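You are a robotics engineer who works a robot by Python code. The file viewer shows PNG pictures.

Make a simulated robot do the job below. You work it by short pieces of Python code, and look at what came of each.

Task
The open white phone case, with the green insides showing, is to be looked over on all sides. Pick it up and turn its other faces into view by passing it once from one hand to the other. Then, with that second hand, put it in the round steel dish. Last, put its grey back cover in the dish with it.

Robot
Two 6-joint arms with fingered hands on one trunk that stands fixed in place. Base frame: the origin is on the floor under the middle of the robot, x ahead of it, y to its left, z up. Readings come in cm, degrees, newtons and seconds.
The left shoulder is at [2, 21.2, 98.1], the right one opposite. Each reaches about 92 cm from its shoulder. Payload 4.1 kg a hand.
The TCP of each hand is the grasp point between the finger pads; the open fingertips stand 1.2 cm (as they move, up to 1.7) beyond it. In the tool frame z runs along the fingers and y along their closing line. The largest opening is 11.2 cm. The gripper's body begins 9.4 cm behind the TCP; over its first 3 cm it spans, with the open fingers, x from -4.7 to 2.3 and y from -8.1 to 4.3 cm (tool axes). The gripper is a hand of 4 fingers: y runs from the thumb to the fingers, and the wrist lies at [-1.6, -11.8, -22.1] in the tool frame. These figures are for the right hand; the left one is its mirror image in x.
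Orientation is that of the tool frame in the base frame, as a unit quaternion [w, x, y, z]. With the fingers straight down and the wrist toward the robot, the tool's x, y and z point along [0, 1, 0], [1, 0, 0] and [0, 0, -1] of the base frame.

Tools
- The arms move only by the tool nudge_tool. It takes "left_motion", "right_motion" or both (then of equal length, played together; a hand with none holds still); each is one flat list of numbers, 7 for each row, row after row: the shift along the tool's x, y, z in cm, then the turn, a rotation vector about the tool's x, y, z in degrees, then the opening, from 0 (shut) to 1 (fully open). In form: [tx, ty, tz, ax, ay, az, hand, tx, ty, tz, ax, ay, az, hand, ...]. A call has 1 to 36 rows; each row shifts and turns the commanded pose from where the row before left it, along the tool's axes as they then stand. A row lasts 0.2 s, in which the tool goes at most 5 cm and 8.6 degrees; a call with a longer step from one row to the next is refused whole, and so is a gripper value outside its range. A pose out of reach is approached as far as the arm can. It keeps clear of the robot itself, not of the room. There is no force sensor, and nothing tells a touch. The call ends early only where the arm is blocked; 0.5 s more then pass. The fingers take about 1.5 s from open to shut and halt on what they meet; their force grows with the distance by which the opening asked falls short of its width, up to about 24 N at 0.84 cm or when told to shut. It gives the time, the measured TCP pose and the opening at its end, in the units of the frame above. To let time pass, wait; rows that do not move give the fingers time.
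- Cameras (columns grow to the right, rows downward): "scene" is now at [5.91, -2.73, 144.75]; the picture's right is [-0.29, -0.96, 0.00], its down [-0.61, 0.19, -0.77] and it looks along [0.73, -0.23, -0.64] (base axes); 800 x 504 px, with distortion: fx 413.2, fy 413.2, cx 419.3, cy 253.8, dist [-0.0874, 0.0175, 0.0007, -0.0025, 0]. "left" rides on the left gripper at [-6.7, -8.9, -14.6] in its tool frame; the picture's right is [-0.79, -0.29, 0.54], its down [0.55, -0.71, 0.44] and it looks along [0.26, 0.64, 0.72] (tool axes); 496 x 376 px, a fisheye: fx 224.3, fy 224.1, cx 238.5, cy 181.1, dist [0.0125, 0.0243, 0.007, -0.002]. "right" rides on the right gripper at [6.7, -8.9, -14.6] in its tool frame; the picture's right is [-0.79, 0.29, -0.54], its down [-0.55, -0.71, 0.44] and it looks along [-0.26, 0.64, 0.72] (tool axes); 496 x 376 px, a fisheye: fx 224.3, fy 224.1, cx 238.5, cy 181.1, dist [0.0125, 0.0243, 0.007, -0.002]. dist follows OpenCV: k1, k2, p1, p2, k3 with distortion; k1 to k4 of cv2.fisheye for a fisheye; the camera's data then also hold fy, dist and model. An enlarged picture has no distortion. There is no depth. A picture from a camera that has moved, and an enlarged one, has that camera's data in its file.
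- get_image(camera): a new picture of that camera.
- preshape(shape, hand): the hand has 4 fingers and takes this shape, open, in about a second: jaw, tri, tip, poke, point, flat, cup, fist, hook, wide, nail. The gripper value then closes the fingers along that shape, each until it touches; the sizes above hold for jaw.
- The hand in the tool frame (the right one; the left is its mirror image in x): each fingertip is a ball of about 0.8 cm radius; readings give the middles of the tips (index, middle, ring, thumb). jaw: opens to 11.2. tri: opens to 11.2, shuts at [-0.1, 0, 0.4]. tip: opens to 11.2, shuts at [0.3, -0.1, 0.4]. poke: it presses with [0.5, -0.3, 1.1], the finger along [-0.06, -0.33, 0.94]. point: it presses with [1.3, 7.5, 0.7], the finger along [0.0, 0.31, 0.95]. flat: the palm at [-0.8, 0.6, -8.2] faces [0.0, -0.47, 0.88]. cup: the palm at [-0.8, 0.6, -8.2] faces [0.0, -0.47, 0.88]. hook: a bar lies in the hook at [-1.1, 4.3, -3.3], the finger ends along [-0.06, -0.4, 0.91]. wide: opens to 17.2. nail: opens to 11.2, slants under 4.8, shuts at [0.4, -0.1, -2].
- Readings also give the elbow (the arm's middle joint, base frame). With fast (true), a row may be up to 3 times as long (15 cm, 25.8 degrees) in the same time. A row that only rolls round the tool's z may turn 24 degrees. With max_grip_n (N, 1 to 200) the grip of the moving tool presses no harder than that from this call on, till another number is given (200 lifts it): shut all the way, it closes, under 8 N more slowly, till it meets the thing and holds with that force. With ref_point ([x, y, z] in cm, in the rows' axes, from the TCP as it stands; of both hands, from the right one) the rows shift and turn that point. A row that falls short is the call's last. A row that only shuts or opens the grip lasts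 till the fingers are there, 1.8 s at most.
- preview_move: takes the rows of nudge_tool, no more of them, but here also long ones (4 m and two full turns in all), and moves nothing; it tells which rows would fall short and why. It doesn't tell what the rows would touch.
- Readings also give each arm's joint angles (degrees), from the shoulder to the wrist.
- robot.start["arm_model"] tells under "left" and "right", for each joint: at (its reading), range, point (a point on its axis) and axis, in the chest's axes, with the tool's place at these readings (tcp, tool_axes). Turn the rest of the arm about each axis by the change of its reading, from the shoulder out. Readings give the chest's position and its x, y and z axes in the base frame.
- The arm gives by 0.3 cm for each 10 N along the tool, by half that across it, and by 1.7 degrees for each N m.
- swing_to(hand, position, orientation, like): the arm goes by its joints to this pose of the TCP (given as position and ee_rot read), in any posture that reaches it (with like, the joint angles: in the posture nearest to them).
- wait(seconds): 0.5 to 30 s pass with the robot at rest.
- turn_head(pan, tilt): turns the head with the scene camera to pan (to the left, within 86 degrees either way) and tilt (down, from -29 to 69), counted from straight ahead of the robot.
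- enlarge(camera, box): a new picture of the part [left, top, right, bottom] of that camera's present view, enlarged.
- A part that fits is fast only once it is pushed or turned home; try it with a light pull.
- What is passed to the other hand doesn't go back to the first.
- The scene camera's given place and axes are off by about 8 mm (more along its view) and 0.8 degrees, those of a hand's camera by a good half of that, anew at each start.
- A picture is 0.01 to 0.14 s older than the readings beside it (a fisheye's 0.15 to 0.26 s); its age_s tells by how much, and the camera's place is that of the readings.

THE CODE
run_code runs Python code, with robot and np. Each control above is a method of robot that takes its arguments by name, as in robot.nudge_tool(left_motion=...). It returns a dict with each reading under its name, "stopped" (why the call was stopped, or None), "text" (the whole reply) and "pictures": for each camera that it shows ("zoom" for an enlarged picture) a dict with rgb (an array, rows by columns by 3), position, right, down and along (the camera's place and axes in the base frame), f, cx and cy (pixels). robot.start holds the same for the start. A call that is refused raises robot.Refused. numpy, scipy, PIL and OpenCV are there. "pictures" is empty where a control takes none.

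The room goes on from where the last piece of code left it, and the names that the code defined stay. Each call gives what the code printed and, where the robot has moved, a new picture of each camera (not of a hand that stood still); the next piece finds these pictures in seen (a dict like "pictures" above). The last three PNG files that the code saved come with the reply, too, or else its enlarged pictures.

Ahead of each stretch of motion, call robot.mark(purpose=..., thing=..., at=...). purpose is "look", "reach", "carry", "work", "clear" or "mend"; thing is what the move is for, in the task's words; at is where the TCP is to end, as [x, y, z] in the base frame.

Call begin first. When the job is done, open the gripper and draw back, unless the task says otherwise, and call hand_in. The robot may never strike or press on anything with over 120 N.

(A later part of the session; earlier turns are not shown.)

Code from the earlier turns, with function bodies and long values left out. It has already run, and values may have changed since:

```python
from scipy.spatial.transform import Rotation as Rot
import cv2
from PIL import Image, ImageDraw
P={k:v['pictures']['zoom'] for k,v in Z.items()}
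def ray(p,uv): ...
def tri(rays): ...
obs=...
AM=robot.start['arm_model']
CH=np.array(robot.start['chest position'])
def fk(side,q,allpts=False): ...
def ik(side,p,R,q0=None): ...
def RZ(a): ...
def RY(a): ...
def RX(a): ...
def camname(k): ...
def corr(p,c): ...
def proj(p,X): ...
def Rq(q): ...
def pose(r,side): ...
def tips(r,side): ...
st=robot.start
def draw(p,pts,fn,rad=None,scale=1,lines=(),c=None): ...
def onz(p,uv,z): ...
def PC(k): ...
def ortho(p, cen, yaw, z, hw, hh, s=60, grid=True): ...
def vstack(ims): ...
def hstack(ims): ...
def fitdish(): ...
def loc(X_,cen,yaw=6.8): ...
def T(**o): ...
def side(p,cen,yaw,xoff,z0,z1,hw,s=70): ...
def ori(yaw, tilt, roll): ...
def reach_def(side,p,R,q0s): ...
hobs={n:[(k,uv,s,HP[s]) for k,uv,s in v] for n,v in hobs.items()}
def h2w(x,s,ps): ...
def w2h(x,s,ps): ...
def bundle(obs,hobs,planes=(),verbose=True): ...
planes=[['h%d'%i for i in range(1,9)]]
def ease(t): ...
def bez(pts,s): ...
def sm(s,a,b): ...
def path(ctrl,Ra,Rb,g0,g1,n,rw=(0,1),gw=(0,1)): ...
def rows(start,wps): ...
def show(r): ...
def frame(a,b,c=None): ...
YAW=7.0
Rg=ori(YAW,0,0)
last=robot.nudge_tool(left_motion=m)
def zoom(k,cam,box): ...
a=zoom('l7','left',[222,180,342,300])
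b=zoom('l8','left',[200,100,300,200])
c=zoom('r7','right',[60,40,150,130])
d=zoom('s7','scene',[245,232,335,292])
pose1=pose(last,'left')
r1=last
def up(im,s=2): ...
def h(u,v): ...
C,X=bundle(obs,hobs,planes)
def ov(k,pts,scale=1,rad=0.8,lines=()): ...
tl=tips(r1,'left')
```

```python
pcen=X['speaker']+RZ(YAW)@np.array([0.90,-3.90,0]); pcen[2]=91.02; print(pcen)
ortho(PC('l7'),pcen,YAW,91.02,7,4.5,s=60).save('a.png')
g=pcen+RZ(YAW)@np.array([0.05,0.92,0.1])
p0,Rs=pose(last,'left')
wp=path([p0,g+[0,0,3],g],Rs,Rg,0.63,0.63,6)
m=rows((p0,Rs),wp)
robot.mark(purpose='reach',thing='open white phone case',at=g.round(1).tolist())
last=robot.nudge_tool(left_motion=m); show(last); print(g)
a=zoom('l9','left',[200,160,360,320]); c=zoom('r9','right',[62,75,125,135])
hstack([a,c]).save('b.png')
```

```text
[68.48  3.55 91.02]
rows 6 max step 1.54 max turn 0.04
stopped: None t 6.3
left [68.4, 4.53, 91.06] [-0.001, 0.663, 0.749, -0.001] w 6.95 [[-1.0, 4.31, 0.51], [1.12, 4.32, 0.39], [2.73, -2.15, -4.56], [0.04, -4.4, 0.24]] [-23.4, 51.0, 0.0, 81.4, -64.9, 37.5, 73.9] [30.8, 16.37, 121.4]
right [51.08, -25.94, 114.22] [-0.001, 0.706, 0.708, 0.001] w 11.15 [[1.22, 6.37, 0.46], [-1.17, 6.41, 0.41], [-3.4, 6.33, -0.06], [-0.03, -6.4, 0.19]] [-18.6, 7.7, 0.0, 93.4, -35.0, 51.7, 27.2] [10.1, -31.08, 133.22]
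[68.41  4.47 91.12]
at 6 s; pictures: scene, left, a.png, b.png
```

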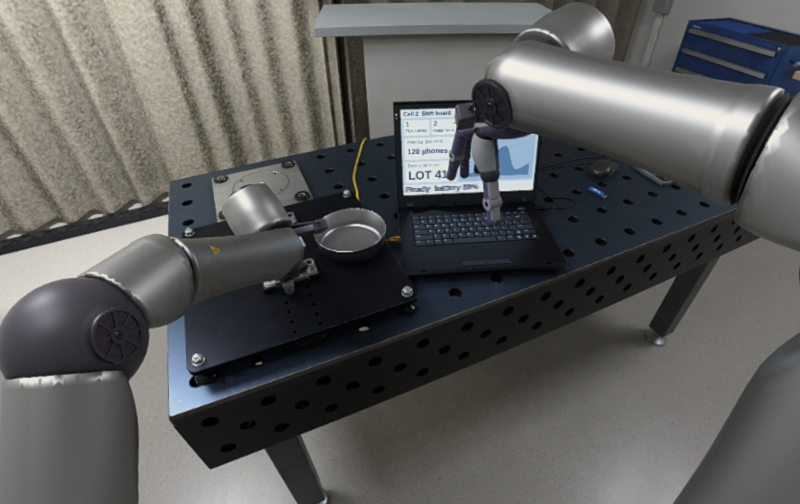

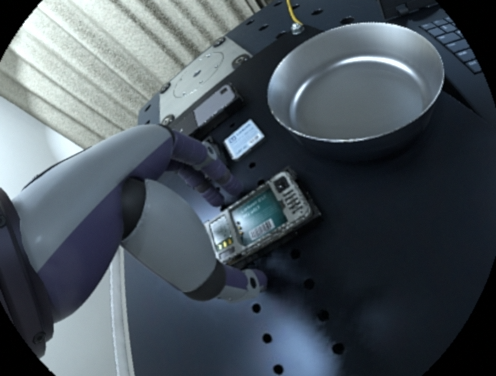

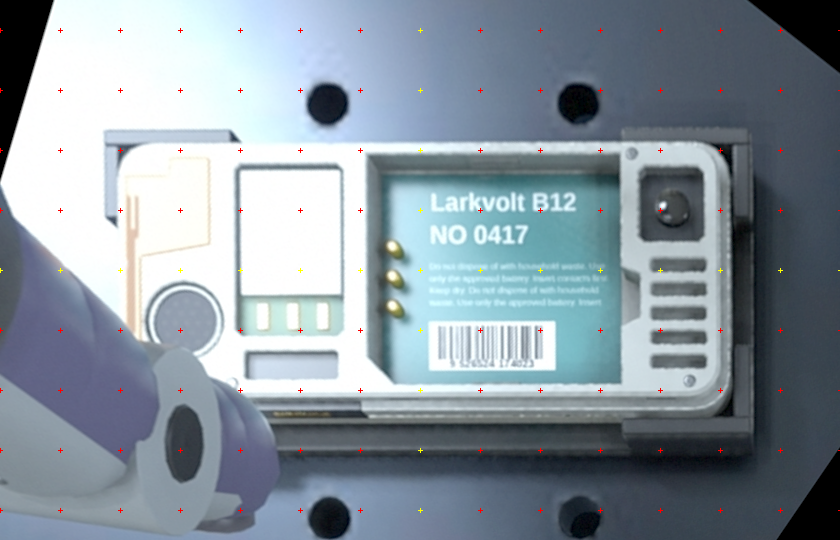

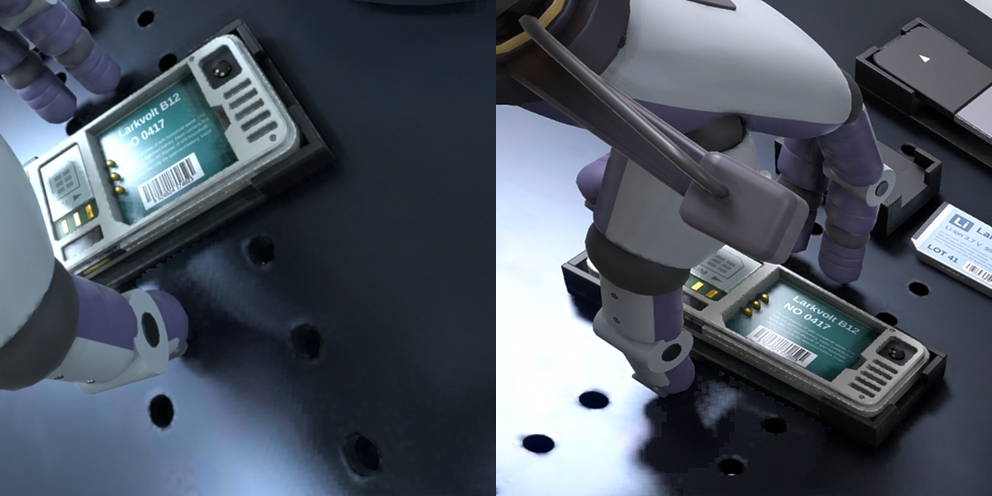

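```python
zoom('l10','left',[255,10,455,175])
robot.mark(purpose='reach',thing='open white phone case',at=g.round(1).tolist())
last=robot.nudge_tool(left_motion=[0,0,0,0,0,0,0],max_grip_n=15); show(last); r2=last
a=zoom('l11','left',[195,160,335,300]); c=zoom('r10','right',[62,80,120,135])
hstack([up(a),up(c)]).save('b.png'); up(Image.fromarray(P['l10']['rgb'])).save('a.png')
```

```text
stopped: None t 8.4
left [68.54, 4.5, 90.98] [-0.001, 0.663, 0.749, 0.0] w 4.11 [[-0.83, 2.64, 0.38], [1.07, 2.69, 0.39], [2.65, -2.44, -5.49], [0.07, -2.87, 0.36]] [-23.4, 51.1, 0.0, 81.2, -64.8, 37.5, 73.7] [30.8, 16.37, 121.4]
right [51.08, -25.94, 114.21] [-0.001, 0.706, 0.708, 0.001] w 11.15 [[1.22, 6.37, 0.46], [-1.17, 6.41, 0.41], [-3.4, 6.33, -0.06], [-0.03, -6.4, 0.19]] [-18.6, 7.7, 0.0, 93.4, -35.0, 51.7, 27.2] [10.1, -31.08, 133.22]
at 8 s; pictures: scene, left, b.png, a.png
```

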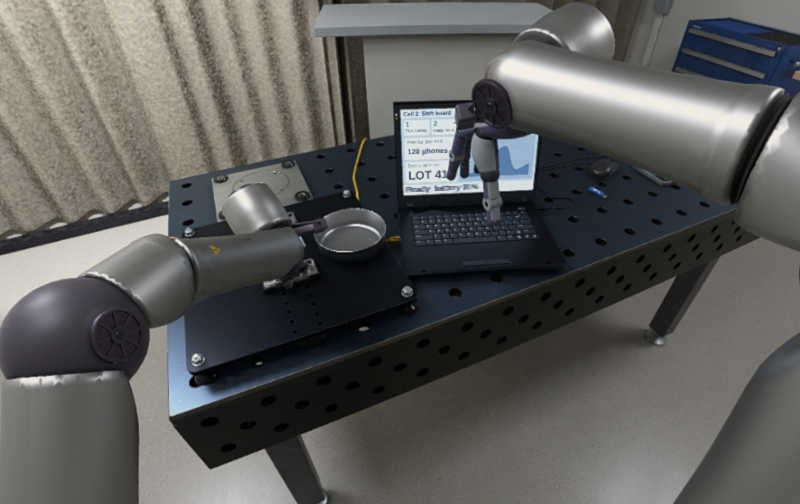

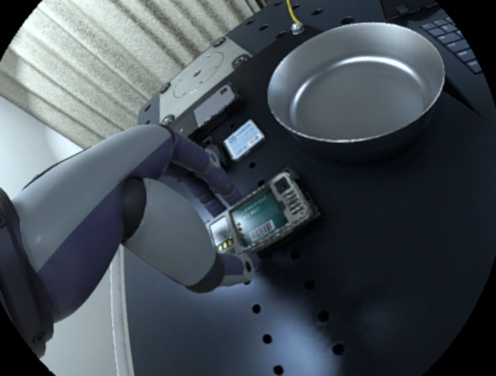

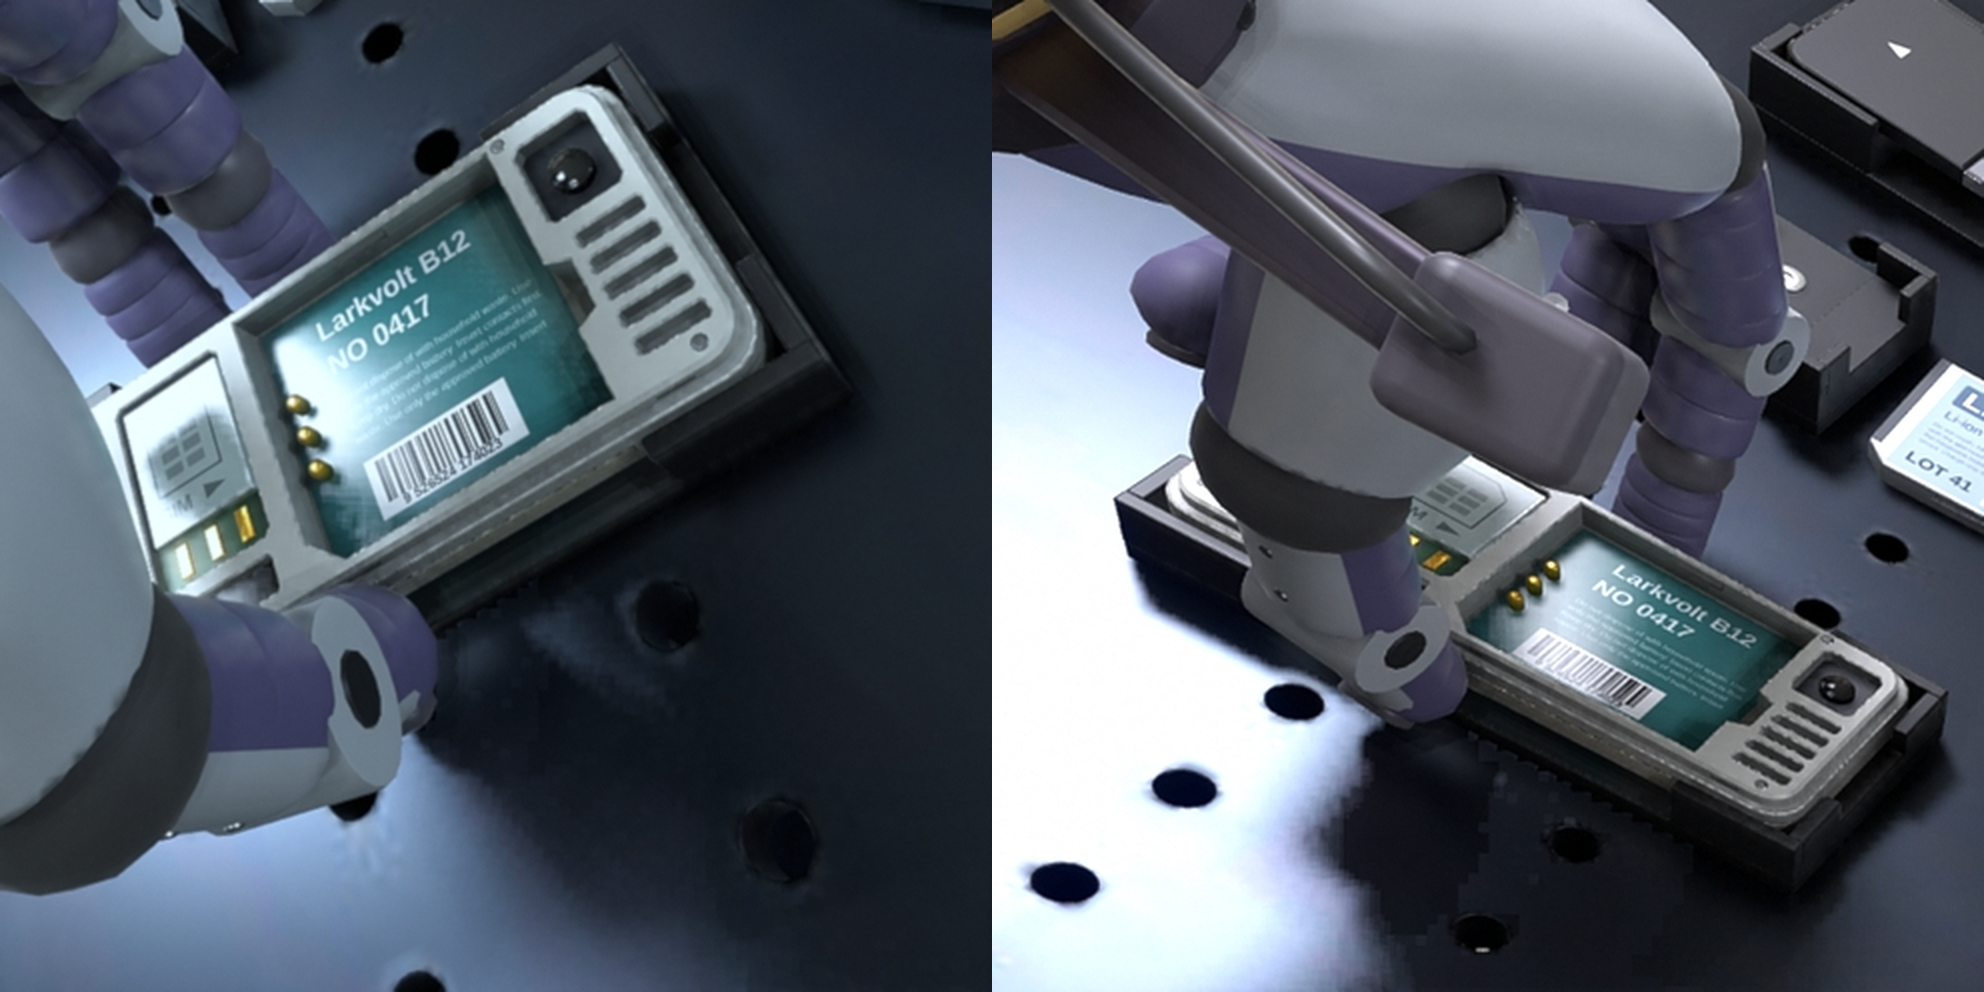

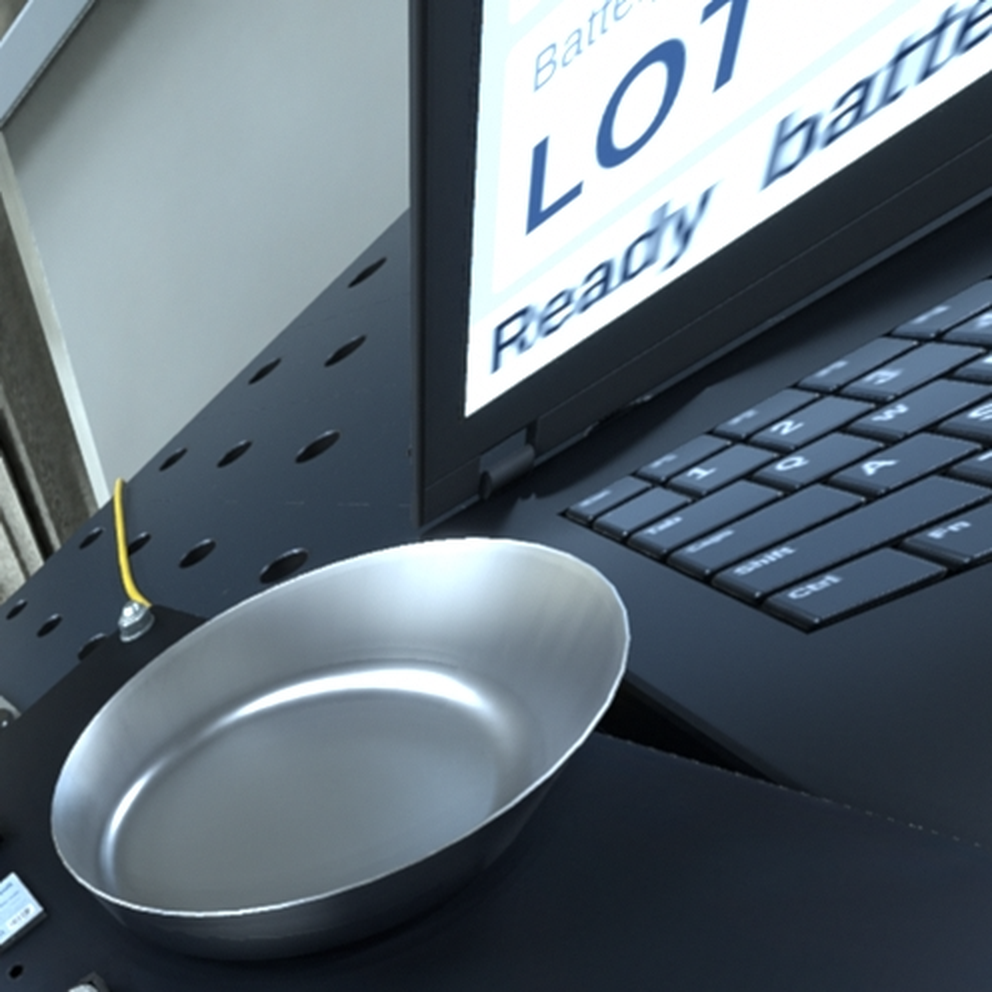

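```python
import time
def fkJ(side,q):
    m=AM[side]; R=np.eye(3); t=np.zeros(3); pts=[]; ax=[]
    for i in [0,1,3,4,5,6]:
        a=AXN[side][i]; p=PT[side][i]
        pts.append(R@p+t+CH); ax.append(R@a)
        th=np.radians(q[i]-m['at'][i]); K=KM[side][i]
        Ri=np.eye(3)+np.sin(th)*K+(1-np.cos(th))*(K@K)
        t=t+R@(p-Ri@p); R=R@Ri
    T=R@np.array(m['tcp'])+t+CH; A=R@np.array(m['tool_axes']).T
    pts=np.array(pts); ax=np.array(ax)
    J=np.vstack([np.cross(ax,T-pts).T,20*ax.T])
    return T,A,J,pts
AXN={s:[np.array(a)/(np.linalg.norm(a) or 1) for a in AM[s]['axis']] for s in AM}; PT={s:np.array(AM[s]['point']) for s in AM}
KM={s:[np.array([[0,-a[2],a[1]],[a[2],0,-a[0]],[-a[1],a[0],0]]) for a in AXN[s]] for s in AM}
IDX=[0,1,3,4,5,6]; LO=np.array([AM['left']['range'][i][0] for i in IDX]); HI=np.array([AM['left']['range'][i][1] for i in IDX])
def ikf(side,p,R,q0,it=15):
    q=np.array(q0,float)
    for _ in range(it):
        T,A,J,pts=fkJ(side,q); e=np.r_[p-T,20*cv2.Rodrigues(R@A.T)[0].ravel()]
        if np.linalg.norm(e)<0.02: break
        dq=J.T@np.linalg.solve(J@J.T+0.3*np.eye(6),e); dq*=min(1,0.4/np.abs(dq).max())
        q[IDX]=np.clip(q[IDX]+np.degrees(dq),LO,HI)
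    return q,np.linalg.norm(e)
def follow(side,q0,wps):
    qs=[np.array(q0,float)]; em=0
    for p,R,_ in wps:
        q,e=ikf(side,p,R,qs[-1]); qs.append(q); em=max(em,e)
    return np.array(qs),em
def lin(pa,Ra,pb,Rb,n=10):
    rv=Rot.from_matrix(Ra.T@Rb).as_rotvec()
    return [(pa+(pb-pa)*i/n,Ra@Rot.from_rotvec(rv*i/n).as_matrix(),0) for i in range(1,n+1)]
pL,RL=pose(last,'left'); pR,RR=pose(last,'right'); qL=last['left_joint angles']; qR=last['right_joint angles']
HEAD=np.array([5.9,-2.7,144.7])
def cfg(pos,az,el,spin):
    # left tool z: azimuth az from -Y (+ toward the robot), elevation el; spin about it from y=+X
    Rl=RZ(-az)@RX(-el)@np.array([[0,0,-1],[1,0,0],[0,-1,0]],float).T@RZ(spin)
    Rr=Rl@RX(180); pr=pos+Rl@np.array([-3.3,-0.1,0.9])
    return Rl,pr,Rr
res=[]; t0=time.time()
for pos in [np.array([52,0,112.]),np.array([58,-3,110.])]:
 for az in [-25,0,25]:
  for el in [-25,0,25]:
   for spin in [-90,-60,-30,30,60,90,120]:
    Rl,pr,Rr=cfg(pos,az,el,spin)
    a,ea=follow('left',qL,lin(pL,RL,pL+[0,0,8],RL,2)+lin(pL+[0,0,8],RL,pos,Rl,8))
    if ea>0.1: continue
    pp=pr-7*Rr[:,2]
    b,eb=follow('right',qR,lin(pR,RR,pp,Rr,10)+lin(pp,Rr,pr,Rr,2)+lin(pr,Rr,np.array([75,-12,102.]),ori(5,3,0),10))
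    if eb>0.1: continue
    res.append((np.abs(np.diff(a,axis=0)).sum()+np.abs(np.diff(b,axis=0)).sum(),pos,az,el,spin,a[-1].round(0),b[12].round(0),b[-1].round(0),np.abs(a[:,5]).min().round(),np.abs(b[:,5]).min().round()))
res.sort(key=lambda x:x[0]); print(time.time()-t0,len(res))
for x in res[:25]: print(round(x[0]),*x[1:])
```

```text
2.9465363025665283 11
1085 [ 58.  -3. 110.] 25 0 90 [  -5.   83.    0.   31.  -79. -112.   79.] [-17.  20.   0.  94.  32.  41. 108.] [-19.  57.   0.  37. -30.  53.  18.] 2.0 41.0
1258 [ 52.   0. 112.] 0 25 -90 [-5. 33.  0. 81. 62. 73. 71.] [  -1.   44.    0.   61.   83.   87. -106.] [-19.  57.   0.  37. -30.  53.  18.] 38.0 27.0
1284 [ 52.   0. 112.] 25 -25 90 [ -4.  60.   0.  31.  83. 110. -85.] [ -9.  19.   0. 112.  87.  44.  52.] [-19.  57.   0.  37. -30.  53.  18.] 16.0 44.0
1298 [ 52.   0. 112.] 25 25 -60 [-4. 42.  0. 68. 63. 84. 46.] [  -2.   33.    0.   76.   82.   77. -137.] [-19.  57.   0.  38. -30.  53.  18.] 38.0 15.0
1308 [ 52.   0. 112.] 0 -25 120 [  -0.   45.    0.   81. -110.  -97.   30.] [ -3.  27.   0. 103.  82.  56.  24.] [-19.  57.   0.  37. -30.  53.  18.] 0.0 52.0
1318 [ 52.   0. 112.] 25 25 -30 [-1. 40.  0. 82. 80. 75.  7.] [  -7.   36.    0.   61.   67.   87. -146.] [-19.  57.   0.  38. -30.  53.  18.] 38.0 16.0
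1318 [ 52.   0. 112.] 0 25 -60 [-4. 28.  0. 96. 78. 57. 31.] [  -4.   54.    0.   36.   78.  104. -114.] [-19.  57.   0.  38. -30.  53.  18.] 38.0 26.0
1332 [ 58.  -3. 110.] 25 25 -30 [-3. 51.  0. 65. 79. 74. 13.] [  -3.   48.    0.   39.   66.   95. -139.] [-19.  57.   0.  38. -30.  53.  18.] 38.0 19.0
1362 [ 52.   0. 112.] 0 0 -90 [-15.  29.   0.  74.  34.  71.  96.] [   3.   54.    0.   67.  103.  101. -119.] [-19.  57.   0.  38. -30.  53.  18.] 38.0 21.0
1727 [ 52.   0. 112.] 25 0 -60 [-12.  37.   0.  63.  39.  79.  55.] [   3.   42.    0.   82.  100.   96. -161.] [-19.  57.   0.  38. -30.  53.  18.] 38.0 3.0
1869 [ 58.  -3. 110.] 25 0 -30 [-9. 44.  0. 60. 55. 67. 21.] [   3.   50.    0.   52.   85.  100. -165.] [-19.  57.   0.  38. -30.  53.  18.] 38.0 0.0
at 8 s; pictures: none, as the robot has not moved
```

```python
CAMP={'left':np.array([-6.7,-8.9,-14.6]),'right':np.array([6.7,-8.9,-14.6])}; CAMA={'left':np.array([.26,.64,.72]),'right':np.array([-.26,.64,.72])}
phL=np.array([-0.97,-0.1,0.45]) # phone centre in left tool frame
FACES={'spk':([1,0,0],5.1),'cam':([-1,0,0],5.1),'far':([0,1,0],2.2),'near':([0,-1,0],2.2),'scr':([0,0,1],.5)}
def vis(states):
    out={}
    for n,(nv,d) in FACES.items():
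        bh=ba=-1
        for pc_,Rp,cams in states:
            N=Rp@np.array(nv,float); c=pc_+N*d
            v=HEAD-c; bh=max(bh,N@v/np.linalg.norm(v))
            for s,(p,R) in cams.items():
                v=p+R@CAMP[s]-c; v/=np.linalg.norm(v)
                if -v@(R@CAMA[s])>0.65: ba=max(ba,N@v)
        out[n]=(round(bh,1),round(ba,1))
    return out
def cfg2(pos,az,el,spin,same):
    Rl=RZ(-az)@RX(-el)@np.array([[0,0,-1],[1,0,0],[0,-1,0]],float).T@RZ(spin)
    if same: return Rl,pos+Rl@np.array([-4.0,-0.1,0.9]),Rl@RY(180)
    return Rl,pos+Rl@np.array([-3.3,-0.1,0.9]),Rl@RX(180)
def evalc(pos,az,el,spin,same,fy=5):
    Rl,pr,Rr=cfg2(pos,az,el,spin,same)
    wl=lin(pL,RL,pL+[0,0,8],RL,2)+lin(pL+[0,0,8],RL,pos,Rl,8)
    a,ea=follow('left',qL,wl)
    if ea>0.1: return
    pp=pr-7*Rr[:,2]
    w1=lin(pR,RR,pp,Rr,10)+lin(pp,Rr,pr,Rr,2); w2=lin(pr,Rr,np.array([73,-11,102.]),ori(fy,6,0),10)
    b,eb=follow('right',qR,w1+w2)
    if eb>0.1: return
    S=[(p+R@phL,R,{'right':w1[i][:2]}) for i,(p,R,_) in enumerate(wl)]
    rel=Rr.T@Rl; off=Rr.T@(pos+Rl@phL-pr)
    S+=[(p+R@off,R@rel,{'left':(pos-8*Rl[:,2],Rl),'right':(p,R)}) for p,R,_ in w2]
    mar=min((a[:,IDX]-LO).min(),(HI-a[:,IDX]).min(),(b[:,IDX]-LO).min(),(HI-b[:,IDX]).min())
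    return (np.abs(np.diff(a,axis=0)).sum()+np.abs(np.diff(b,axis=0)).sum(),pos,az,el,spin,same,a[-1].round(0),b[12].round(0),min(np.abs(a[:,5]).min(),np.abs(b[:,5]).min()).round(),mar.round(),vis(S))
res=[]; t0=time.time()
for same in [1,0]:
 for pos in [np.array([50,0,114.]),np.array([57,0,112.])]:
  for az in [-15,0,15]:
   for el in [-30,-15,0,15,30]:
    for spin in [-120,-90,-70,-45,0,45,70,90,120]:
        x=evalc(pos,az,el,spin,same)
        if x and x[8]>12 and x[9]>8: res.append(x)
res.sort(key=lambda x:x[0]); print(time.time()-t0,len(res))
for x in res[:6]: print(round(x[0]),*x[1:])
print()
for x in [x for x in res if min(max(v) for v in x[-1].values())>=0.3][:14]: print(round(x[0]),*x[1:])
```

```text
11.051971435546875 70
664 [ 50.   0. 114.] 0 0 -45 1 [-16.  16.   0.  98.  51.  37.  43.] [-16.  18.   0.  89.  45.  41.  51.] 37.0 49.0 {'spk': (np.float64(0.1), np.float64(-0.5)), 'cam': (np.float64(0.2), np.float64(0.8)), 'far': (np.float64(-0.8), np.float64(-0.4)), 'near': (np.float64(1.0), np.float64(0.6)), 'scr': (np.float64(0.6), np.float64(0.9))}
664 [ 57.   0. 112.] 0 0 -45 1 [-13.  27.   0.  85.  49.  40.  43.] [-13.  29.   0.  75.  44.  46.  51.] 38.0 46.0 {'spk': (np.float64(0.1), np.float64(-0.5)), 'cam': (np.float64(0.2), np.float64(0.9)), 'far': (np.float64(-0.8), np.float64(-0.3)), 'near': (np.float64(1.0), np.float64(0.6)), 'scr': (np.float64(0.6), np.float64(0.9))}
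666 [ 57.   0. 112.] 15 0 -45 1 [-10.  35.   0.  68.  46.  61.  41.] [-18.  22.   0.  90.  40.  24.  61.] 24.0 51.0 {'spk': (np.float64(0.1), np.float64(-0.5)), 'cam': (np.float64(0.2), np.float64(0.9)), 'far': (np.float64(-0.8), np.float64(-0.2)), 'near': (np.float64(1.0), np.float64(0.6)), 'scr': (np.float64(0.6), np.float64(0.9))}
669 [ 57.   0. 112.] 0 15 -45 1 [-6. 30.  0. 88. 74. 47. 24.] [-20.  29.   0.  71.  19.  47.  69.] 38.0 49.0 {'spk': (np.float64(0.2), np.float64(-0.5)), 'cam': (np.float64(0.2), np.float64(0.9)), 'far': (np.float64(-0.8), np.float64(-0.3)), 'near': (np.float64(1.0), np.float64(0.6)), 'scr': (np.float64(0.6), np.float64(0.9))}
669 [ 57.   0. 112.] 15 30 -45 1 [-1. 43.  0. 75. 79. 71. 25.] [-31.  27.   0.  80. -18.  45. 108.] 38.0 44.0 {'spk': (np.float64(0.3), np.float64(-0.5)), 'cam': (np.float64(0.2), np.float64(1.0)), 'far': (np.float64(-0.8), np.float64(-0.2)), 'near': (np.float64(1.0), np.float64(0.7)), 'scr': (np.float64(0.6), np.float64(0.9))}
673 [ 57.   0. 112.] 15 15 -45 1 [-5. 39.  0. 71. 64. 65. 32.] [-26.  22.   0.  88.   1.  29.  96.] 29.0 48.0 {'spk': (np.float64(0.2), np.float64(-0.5)), 'cam': (np.float64(0.2), np.float64(0.9)), 'far': (np.float64(-0.8), np.float64(-0.2)), 'near': (np.float64(1.0), np.float64(0.7)), 'scr': (np.float64(0.6), np.float64(0.9))}

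1217 [ 50.   0. 114.] 15 -30 90 0 [ -5.  45.   0.  55.  76.  98. -97.] [ -6.  20.   0. 108.  80.  57.  54.] 14.0 17.0 {'spk': (np.float64(0.1), np.float64(0.8)), 'cam': (np.float64(0.9), np.float64(0.8)), 'far': (np.float64(1.0), np.float64(0.8)), 'near': (np.float64(0.8), np.float64(0.5)), 'scr': (np.float64(0.6), np.float64(0.9))}
1229 [ 50.   0. 114.] 0 30 -90 0 [-5. 31.  0. 86. 67. 74. 68.] [  -3.   39.    0.   64.   78.   84. -102.] 22.0 24.0 {'spk': (np.float64(0.8), np.float64(1.0)), 'cam': (np.float64(-0.1), np.float64(0.4)), 'far': (np.float64(0.8), np.float64(0.4)), 'near': (np.float64(1.0), np.float64(0.9)), 'scr': (np.float64(0.7), np.float64(1.0))}
1231 [ 50.   0. 114.] 15 30 -70 0 [-4. 35.  0. 80. 67. 79. 51.] [  -4.   33.    0.   71.   77.   80. -121.] 16.0 29.0 {'spk': (np.float64(0.7), np.float64(1.0)), 'cam': (np.float64(-0.1), np.float64(0.4)), 'far': (np.float64(0.8), np.float64(0.4)), 'near': (np.float64(1.0), np.float64(0.9)), 'scr': (np.float64(0.8), np.float64(1.0))}
1246 [ 50.   0. 114.] 0 30 -70 0 [-4. 27.  0. 96. 77. 63. 42.] [  -5.   45.    0.   49.   75.   96. -109.] 20.0 12.0 {'spk': (np.float64(0.7), np.float64(1.0)), 'cam': (np.float64(-0.1), np.float64(0.4)), 'far': (np.float64(0.8), np.float64(0.4)), 'near': (np.float64(1.0), np.float64(0.8)), 'scr': (np.float64(0.7), np.float64(1.0))}
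1276 [ 50.   0. 114.] 15 30 -45 0 [-2. 32.  0. 92. 82. 70. 18.] [  -8.   38.    0.   55.   68.   92. -129.] 15.0 16.0 {'spk': (np.float64(0.5), np.float64(1.0)), 'cam': (np.float64(0.1), np.float64(0.5)), 'far': (np.float64(0.8), np.float64(0.4)), 'near': (np.float64(1.0), np.float64(0.8)), 'scr': (np.float64(0.8), np.float64(1.0))}
1290 [ 50.   0. 114.] 0 15 -90 0 [-10.  27.   0.  81.  51.  70.  82.] [   0.   43.    0.   70.   92.   91. -113.] 17.0 18.0 {'spk': (np.float64(0.8), np.float64(1.0)), 'cam': (np.float64(-0.1), np.float64(0.4)), 'far': (np.float64(0.8), np.float64(0.4)), 'near': (np.float64(1.0), np.float64(0.9)), 'scr': (np.float64(0.7), np.float64(1.0))}
1292 [ 57.   0. 112.] 15 -30 90 0 [ -3.  64.   0.  18.  79. 103. -79.] [-4. 30.  0. 94. 77. 59. 59.] 16.0 12.0 {'spk': (np.float64(0.1), np.float64(0.9)), 'cam': (np.float64(0.9), np.float64(0.8)), 'far': (np.float64(1.0), np.float64(0.8)), 'near': (np.float64(0.8), np.float64(0.5)), 'scr': (np.float64(0.6), np.float64(0.9))}
1302 [ 50.   0. 114.] 0 15 -70 0 [-10.  22.   0.  92.  58.  56.  59.] [  -1.   48.    0.   56.   88.  100. -120.] 14.0 9.0 {'spk': (np.float64(0.7), np.float64(0.9)), 'cam': (np.float64(-0.1), np.float64(0.4)), 'far': (np.float64(0.8), np.float64(0.4)), 'near': (np.float64(1.0), np.float64(0.9)), 'scr': (np.float64(0.7), np.float64(1.0))}
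1334 [ 57.   0. 112.] 15 30 -45 0 [-1. 43.  0. 75. 79. 71. 25.] [  -6.   55.    0.   24.   70.   99. -116.] 17.0 10.0 {'spk': (np.float64(0.6), np.float64(1.0)), 'cam': (np.float64(0.0), np.float64(0.5)), 'far': (np.float64(0.8), np.float64(0.4)), 'near': (np.float64(1.0), np.float64(0.8)), 'scr': (np.float64(0.8), np.float64(1.0))}
at 8 s; pictures: none, as the robot has not moved
```

```python
robot.mark(purpose='carry',thing='open white phone case',at=(pL+[0,0,6]).round(1).tolist())
wp=path([pL,pL+[0,0,6]],RL,RL,0,0,6)
last=robot.nudge_tool(left_motion=rows((pL,RL),wp)); show(last); r3=last
a=zoom('l12','left',[195,160,335,300]); c=zoom('r11','right',[55,65,125,130])
hstack([up(a),up(c)]).save('b.png')
```

```text
rows 6 max step 1.44 max turn 0.0
stopped: None t 10.1
left [68.41, 4.44, 97.03] [-0.001, 0.663, 0.749, -0.001] w 3.96 [[-0.84, 2.61, 0.35], [1.07, 2.69, 0.39], [2.66, -2.53, -6.3], [0.07, -2.87, 0.36]] [-26.3, 49.1, 0.0, 73.0, -54.2, 44.7, 62.1] [29.04, 15.99, 123.13]
right [51.07, -25.94, 114.22] [-0.001, 0.706, 0.708, 0.001] w 11.15 [[1.22, 6.37, 0.46], [-1.17, 6.41, 0.41], [-3.4, 6.33, -0.06], [-0.03, -6.4, 0.19]] [-18.6, 7.7, 0.0, 93.4, -35.0, 51.7, 27.2] [10.1, -31.08, 133.22]
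at 10 s; pictures: scene, left, b.png
```

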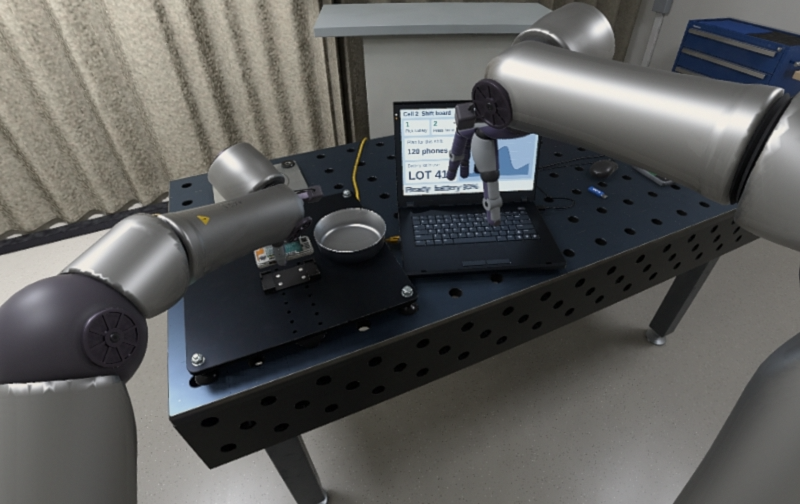

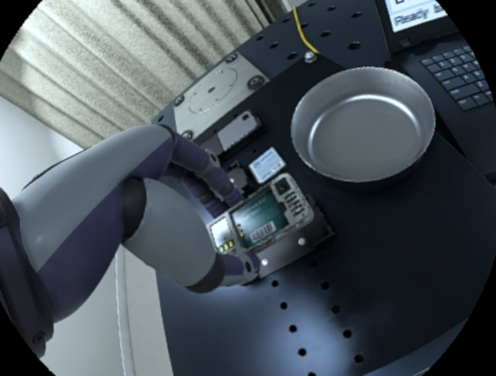

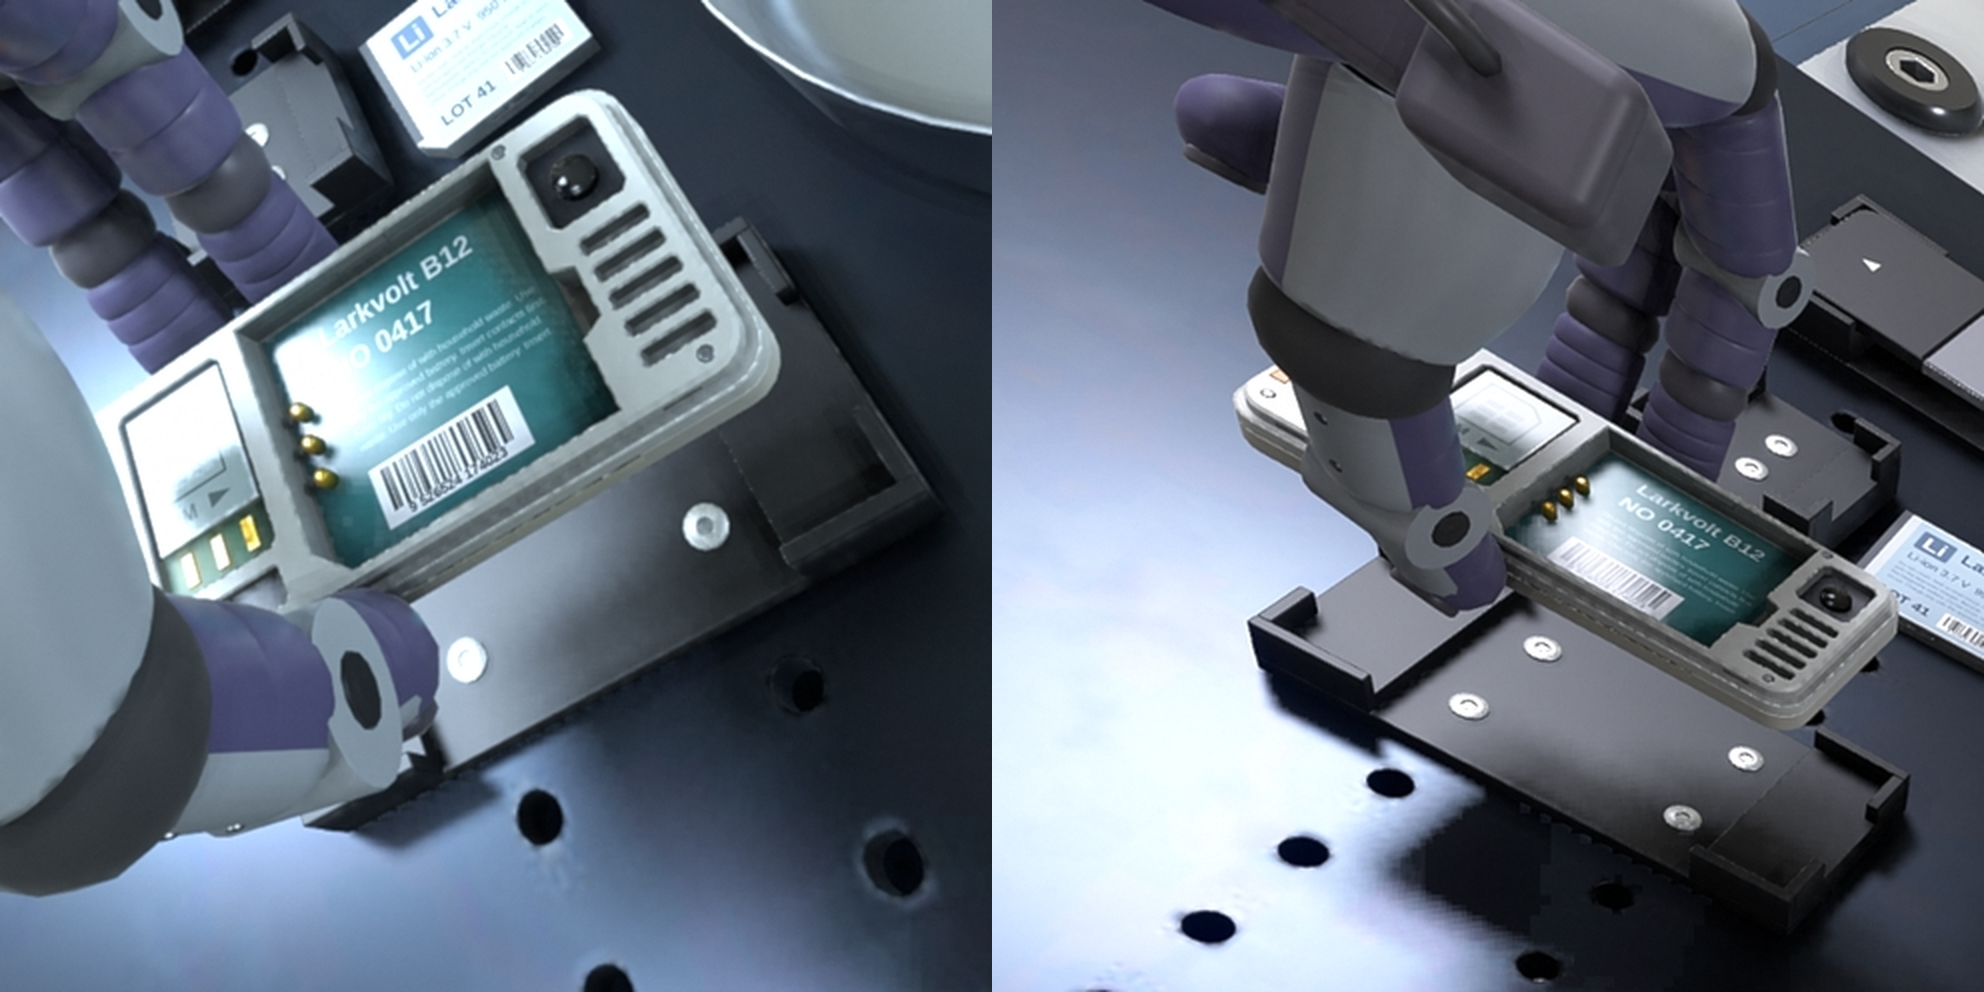

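```python
pL,RL=pose(last,'left'); qL=last['left_joint angles']
res=[]
for pos in [np.array([48,0,112.]),np.array([52,0,112.]),np.array([50,-4,112.]),np.array([50,4,112.]),np.array([48,0,108.])]:
  for az in [-10,0,10]:
   for el in [30,45,60]:
    for spin in [-105,-90,-75]:
        x=evalc(pos,az,el,spin,0)
        if x and x[8]>18 and x[9]>15: res.append(x)
res.sort(key=lambda x:x[0])
for x in res[:12]: print(round(x[0]),*x[1:-1],{k:(float(a),float(b)) for k,(a,b) in x[-1].items()})
```

```text
1119 [ 48.   0. 108.] 0 60 -75 0 [  2.  48.   0. 103.  98.  90.  17.] [-14.  40.   0.  55.  47.  85. -96.] 29.0 20.0 {'spk': (0.7, 0.9), 'cam': (-0.0, 0.4), 'far': (0.8, 0.5), 'near': (1.0, 0.8), 'scr': (0.7, 1.0)}
1137 [ 48.   0. 108.] -10 60 -90 0 [  2.  47.   0. 105.  98.  90.  24.] [-14.  41.   0.  53.  47.  86. -88.] 30.0 18.0 {'spk': (0.8, 0.9), 'cam': (-0.0, 0.4), 'far': (0.8, 0.5), 'near': (1.0, 0.8), 'scr': (0.7, 1.0)}
1158 [ 48.   0. 108.] 10 45 -75 0 [ 1. 43.  0. 93. 81. 83. 34.] [  -7.   33.    0.   74.   64.   75. -112.] 20.0 28.0 {'spk': (0.7, 1.0), 'cam': (-0.1, 0.4), 'far': (0.8, 0.4), 'near': (1.0, 0.9), 'scr': (0.7, 1.0)}
1173 [ 48.   0. 108.] 0 45 -75 0 [  2.  39.   0. 103.  89.  77.  25.] [  -8.   40.    0.   61.   61.   87. -108.] 23.0 21.0 {'spk': (0.7, 1.0), 'cam': (-0.1, 0.4), 'far': (0.8, 0.4), 'near': (1.0, 0.8), 'scr': (0.7, 1.0)}
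1173 [ 50.   4. 112.] 0 45 -75 0 [ 4. 35.  0. 97. 85. 79. 35.] [-13.  44.   0.  48.  61.  87. -98.] 25.0 20.0 {'spk': (0.7, 1.0), 'cam': (-0.0, 0.4), 'far': (0.8, 0.4), 'near': (1.0, 0.9), 'scr': (0.7, 1.0)}
1176 [ 48.   0. 112.] 0 45 -75 0 [ -0.  34.   0. 102.  89.  76.  30.] [  -9.   39.    0.   56.   61.   88. -102.] 25.0 18.0 {'spk': (0.7, 1.0), 'cam': (-0.1, 0.4), 'far': (0.8, 0.4), 'near': (1.0, 0.8), 'scr': (0.7, 1.0)}
1179 [ 48.   0. 108.] -10 45 -90 0 [  2.  38.   0. 106.  90.  76.  34.] [ -7.  43.   0.  58.  62.  88. -98.] 26.0 18.0 {'spk': (0.8, 1.0), 'cam': (-0.1, 0.4), 'far': (0.8, 0.5), 'near': (1.0, 0.9), 'scr': (0.7, 1.0)}
1216 [ 50.   4. 112.] -10 45 -90 0 [ 4. 33.  0. 99. 85. 78. 45.] [-12.  47.   0.  44.  62.  89. -87.] 28.0 17.0 {'spk': (0.8, 1.0), 'cam': (-0.1, 0.4), 'far': (0.8, 0.4), 'near': (1.0, 0.9), 'scr': (0.7, 1.0)}
1230 [ 50.   4. 112.] 0 30 -75 0 [ 1. 28.  0. 94. 72. 70. 47.] [  -8.   45.    0.   56.   76.   89. -111.] 19.0 20.0 {'spk': (0.7, 1.0), 'cam': (-0.1, 0.4), 'far': (0.8, 0.4), 'near': (1.0, 0.9), 'scr': (0.7, 1.0)}
1237 [ 48.   0. 112.] 0 30 -75 0 [-3. 27.  0. 99. 76. 65. 43.] [  -4.   41.    0.   62.   75.   92. -114.] 19.0 16.0 {'spk': (0.7, 1.0), 'cam': (-0.1, 0.4), 'far': (0.8, 0.4), 'near': (1.0, 0.9), 'scr': (0.7, 1.0)}
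1238 [ 50.   4. 112.] -10 30 -90 0 [ 0. 26.  0. 96. 72. 68. 60.] [ -7.  49.   0.  51.  77.  91. -97.] 24.0 18.0 {'spk': (0.8, 1.0), 'cam': (-0.1, 0.4), 'far': (0.8, 0.4), 'near': (1.0, 0.9), 'scr': (0.7, 1.0)}
1248 [ 48.   0. 108.] 0 30 -90 0 [-2. 34.  0. 95. 69. 72. 56.] [  -1.   40.    0.   75.   78.   84. -114.] 19.0 25.0 {'spk': (0.8, 1.0), 'cam': (-0.1, 0.4), 'far': (0.8, 0.4), 'near': (1.0, 0.9), 'scr': (0.7, 1.0)}
at 10 s; pictures: none, as the robot has not moved
```

```python
HPOS=np.array([49,0,110.]); Rl,pr,Rr=cfg2(HPOS,5,45,-80,0); print(Rl,pr,Rr)
pp=pr-7*Rr[:,2]
N=28
wl=path([pL,pL+[-3,0,9],HPOS+[4,2,0],HPOS],RL,Rl,0,0,N,rw=(0.05,1))
pR,RR=pose(last,'right')
wr=path([pR,pp-7*Rr[:,2]+[0,-3,-3],pp],RR,Rr,1,0.63,N,gw=(0.3,0.9))
for s,w,q in [('left',wl,last['left_joint angles']),('right',wr,last['right_joint angles'])]:
    qs,e=follow(s,q,w); print(s,e); 
    for i in range(0,N+1,4): print(qs[i].round(0), fkJ(s,qs[i])[3][2:].round(0).tolist())
ml=rows((pL,RL),wl); mr=rows((pR,RR),wr)
print(robot.preview_move(left_motion=ml,right_motion=mr)['text'])
```

```text
[[-0.99  0.11 -0.06]
 [-0.04 -0.71 -0.7 ]
 [-0.12 -0.7   0.71]] [ 52.21  -0.44 111.11] [[-0.99 -0.11  0.06]
 [-0.04  0.71  0.7 ]
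 [-0.12  0.7  -0.71]]
left 0.015925720514366054
[-26.  49.   0.  73. -54.  45.  62.] [[29.0, 16.0, 123.0], [38.0, 11.0, 123.0], [56.0, 5.0, 119.0], [61.0, 5.0, 114.0]]
[-26.  49.   0.  68. -46.  48.  56.] [[29.0, 16.0, 123.0], [38.0, 12.0, 124.0], [57.0, 6.0, 121.0], [61.0, 6.0, 115.0]]
[-24.  52.   0.  47. -21.  65.  43.] [[31.0, 16.0, 121.0], [39.0, 13.0, 125.0], [59.0, 10.0, 125.0], [62.0, 9.0, 118.0]]
[-18.  57.   0.  25.   3.  88.  45.] [[34.0, 17.0, 118.0], [42.0, 17.0, 123.0], [61.0, 18.0, 126.0], [63.0, 15.0, 119.0]]
[-10.  49.   0.  42.  30.  87.  52.] [[32.0, 24.0, 120.0], [41.0, 23.0, 124.0], [61.0, 24.0, 120.0], [60.0, 19.0, 116.0]]
[-4. 42.  0. 66. 55. 81. 50.] [[30.0, 28.0, 122.0], [39.0, 28.0, 123.0], [56.0, 27.0, 112.0], [55.0, 20.0, 110.0]]
[-0. 40.  0. 86. 74. 80. 43.] [[29.0, 30.0, 123.0], [38.0, 29.0, 121.0], [50.0, 25.0, 105.0], [50.0, 18.0, 105.0]]
[ 0. 40.  0. 93. 82. 81. 40.] [[29.0, 30.0, 123.0], [38.0, 29.0, 119.0], [47.0, 24.0, 102.0], [48.0, 17.0, 103.0]]
right 0.01556371823845135
[-19.   8.   0.  93. -35.  52.  27.] [[10.0, -31.0, 133.0], [19.0, -29.0, 136.0], [39.0, -28.0, 136.0], [43.0, -28.0, 131.0]]
[-18.   7.   0.  94. -30.  48.  21.] [[10.0, -31.0, 133.0], [19.0, -29.0, 136.0], [39.0, -28.0, 136.0], [43.0, -28.0, 131.0]]
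[-17.   5.   0.  93. -14.  42.   0.] [[9.0, -32.0, 133.0], [18.0, -30.0, 136.0], [38.0, -30.0, 135.0], [43.0, -28.0, 130.0]]
[-13.   7.   0.  87.  15.  43. -35.] [[10.0, -32.0, 133.0], [19.0, -31.0, 136.0], [39.0, -32.0, 133.0], [43.0, -28.0, 129.0]]
[ -7.  13.   0.  79.  40.  56. -67.] [[14.0, -32.0, 132.0], [23.0, -32.0, 135.0], [42.0, -33.0, 130.0], [46.0, -27.0, 127.0]]
[ -4.  22.   0.  71.  54.  71. -85.] [[19.0, -31.0, 130.0], [28.0, -32.0, 133.0], [47.0, -32.0, 127.0], [49.0, -25.0, 125.0]]
[ -4.  29.   0.  62.  60.  82. -94.] [[23.0, -30.0, 127.0], [32.0, -31.0, 131.0], [52.0, -30.0, 125.0], [52.0, -23.0, 123.0]]
[ -5.  33.   0.  58.  62.  86. -96.] [[25.0, -29.0, 126.0], [34.0, -30.0, 130.0], [53.0, -29.0, 124.0], [53.0, -22.0, 123.0]]
rows 28 max step 1.34 max turn 8.05
rows 28 max step 1.12 max turn 5.49
every row is in reach
left fingertips at the last pose, as now bent (base frame): [[50.0, -2.2, 108.4], [48.1, -2.3, 108.1], [46.3, 6.0, 106.8], [48.5, 1.7, 112.1]]
right fingertips at the last pose, as now bent (base frame): [[49.9, -0.6, 119.9], [52.2, -0.5, 120.2], [54.4, -0.7, 120.8], [52.5, -9.8, 111.3]]
at 10 s; pictures: scene
```

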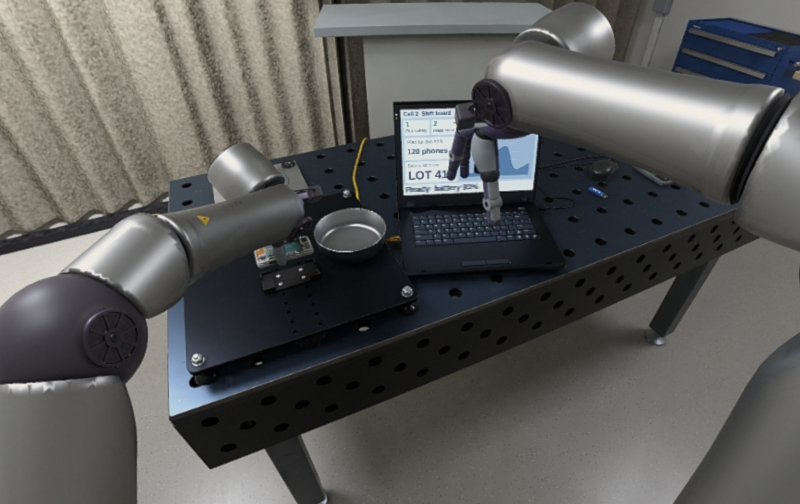

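```python
wl=path([pL,pL+[-7,0,8],HPOS+[1,0,0],HPOS],RL,Rl,0,0,30,rw=(0.12,1))
# let the shift lead the turn
wpos=path([pL,pL+[-7,0,8],HPOS+[1,0,0],HPOS],RL,Rl,0,0,24); wl=[((wpos[min(i,23)][0]),w[1],0) for i,w in enumerate(wl)]
wr=path([pR,pp-7*Rr[:,2]+[0,-3,-3],pp],RR,Rr,1,0.63,30,gw=(0.3,0.9))
qs,e=follow('left',last['left_joint angles'],wl); print(e,qs[:,3].min(),np.abs(np.diff(qs,axis=0)).max())
cor=np.array([[a,b,c] for a in np.linspace(-6.2,4.3,8) for b in(-2.4,2.2) for c in (0,1.1)])
tr=np.array([[1.2,6.4,.4],[-1.1,6.4,.4],[0,-6.4,.2],[1,4,.4],[-1,4,.4],[0,-4,.3]])
print(min(np.linalg.norm((a[0]+cor@a[1].T)[:,None]-(b[0]+tr@b[1].T)[None],axis=2).min() for a,b in zip(wl,wr)))
ml=rows((pL,RL),wl); mr=rows((pR,RR),wr)
pv=robot.preview_move(left_motion=ml,right_motion=mr)['text']; print(pv)
if pv.startswith('every row is in reach'):
    robot.mark(purpose='reach',thing='open white phone case (right hand, to take it over)',at=pp.round(1).tolist())
    robot.preshape(shape='tri',hand='right')
    robot.mark(purpose='carry',thing='open white phone case, turned toward the other hand',at=HPOS.round(1).tolist())
    last=robot.nudge_tool(left_motion=ml,right_motion=mr); show(last); r4=last
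```

```text
0.017611290100287818 56.62266470338765 7.01721565279656
6.107059115368515
rows 30 max step 1.5 max turn 8.11
rows 30 max step 1.04 max turn 5.12
every row is in reach
left fingertips at the last pose, as now bent (base frame): [[49.9, -2.2, 108.4], [48.1, -2.3, 108.1], [46.3, 6.1, 106.8], [48.5, 1.8, 112.1]]
right fingertips at the last pose, as now bent (base frame): [[49.9, -0.6, 119.9], [52.2, -0.4, 120.2], [54.4, -0.6, 120.8], [52.5, -9.7, 111.4]]
stopped: None t 17.5
left [48.8, -0.12, 109.85] [-0.041, -0.054, -0.381, 0.922] w 3.93 [[-0.84, 2.61, 0.35], [1.07, 2.69, 0.39], [2.66, -2.53, -6.3], [0.07, -2.87, 0.36]] [0.2, 40.1, 0.0, 93.5, 81.9, 81.2, 39.2] [28.57, 30.26, 122.75]
right [51.7, -5.31, 115.94] [0.05, -0.039, 0.923, 0.379] w 7.15 [[1.0, 4.3, 0.39], [-1.11, 4.35, 0.49], [-2.79, -2.19, -4.64], [0.05, -4.45, 0.4]] [-4.7, 32.9, 0.0, 58.4, 61.6, 86.2, -96.1] [25.06, -29.77, 126.31]
at 18 s; pictures: scene, right, left
```

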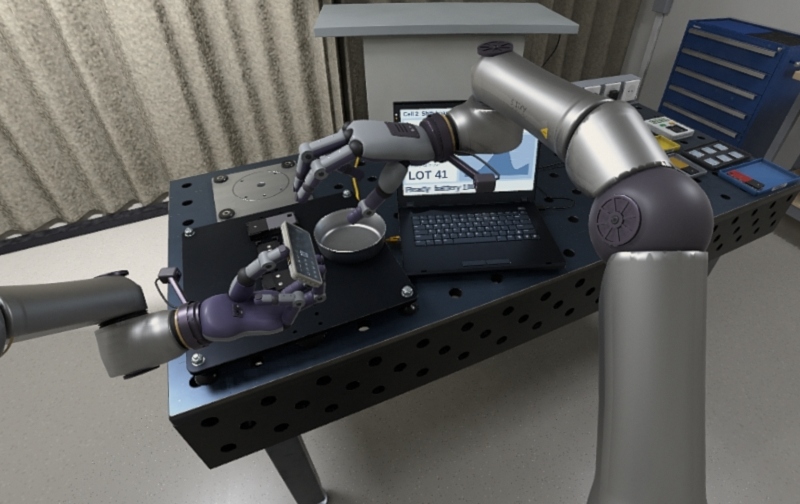

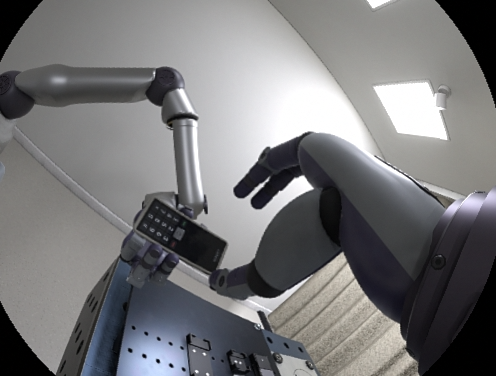

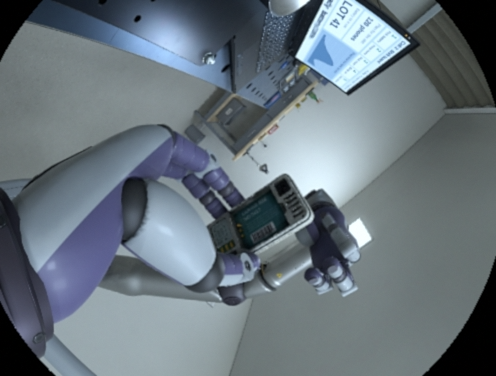

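```python
a=zoom('s10','scene',[245,205,365,315]); b=zoom('r12','right',[118,180,243,295]); c=zoom('l13','left',[195,160,335,300])
a.save('a.png'); up(b).save('b.png'); up(c).save('c.png')
```

```text
at 18 s; pictures: a.png, b.png, c.png
```

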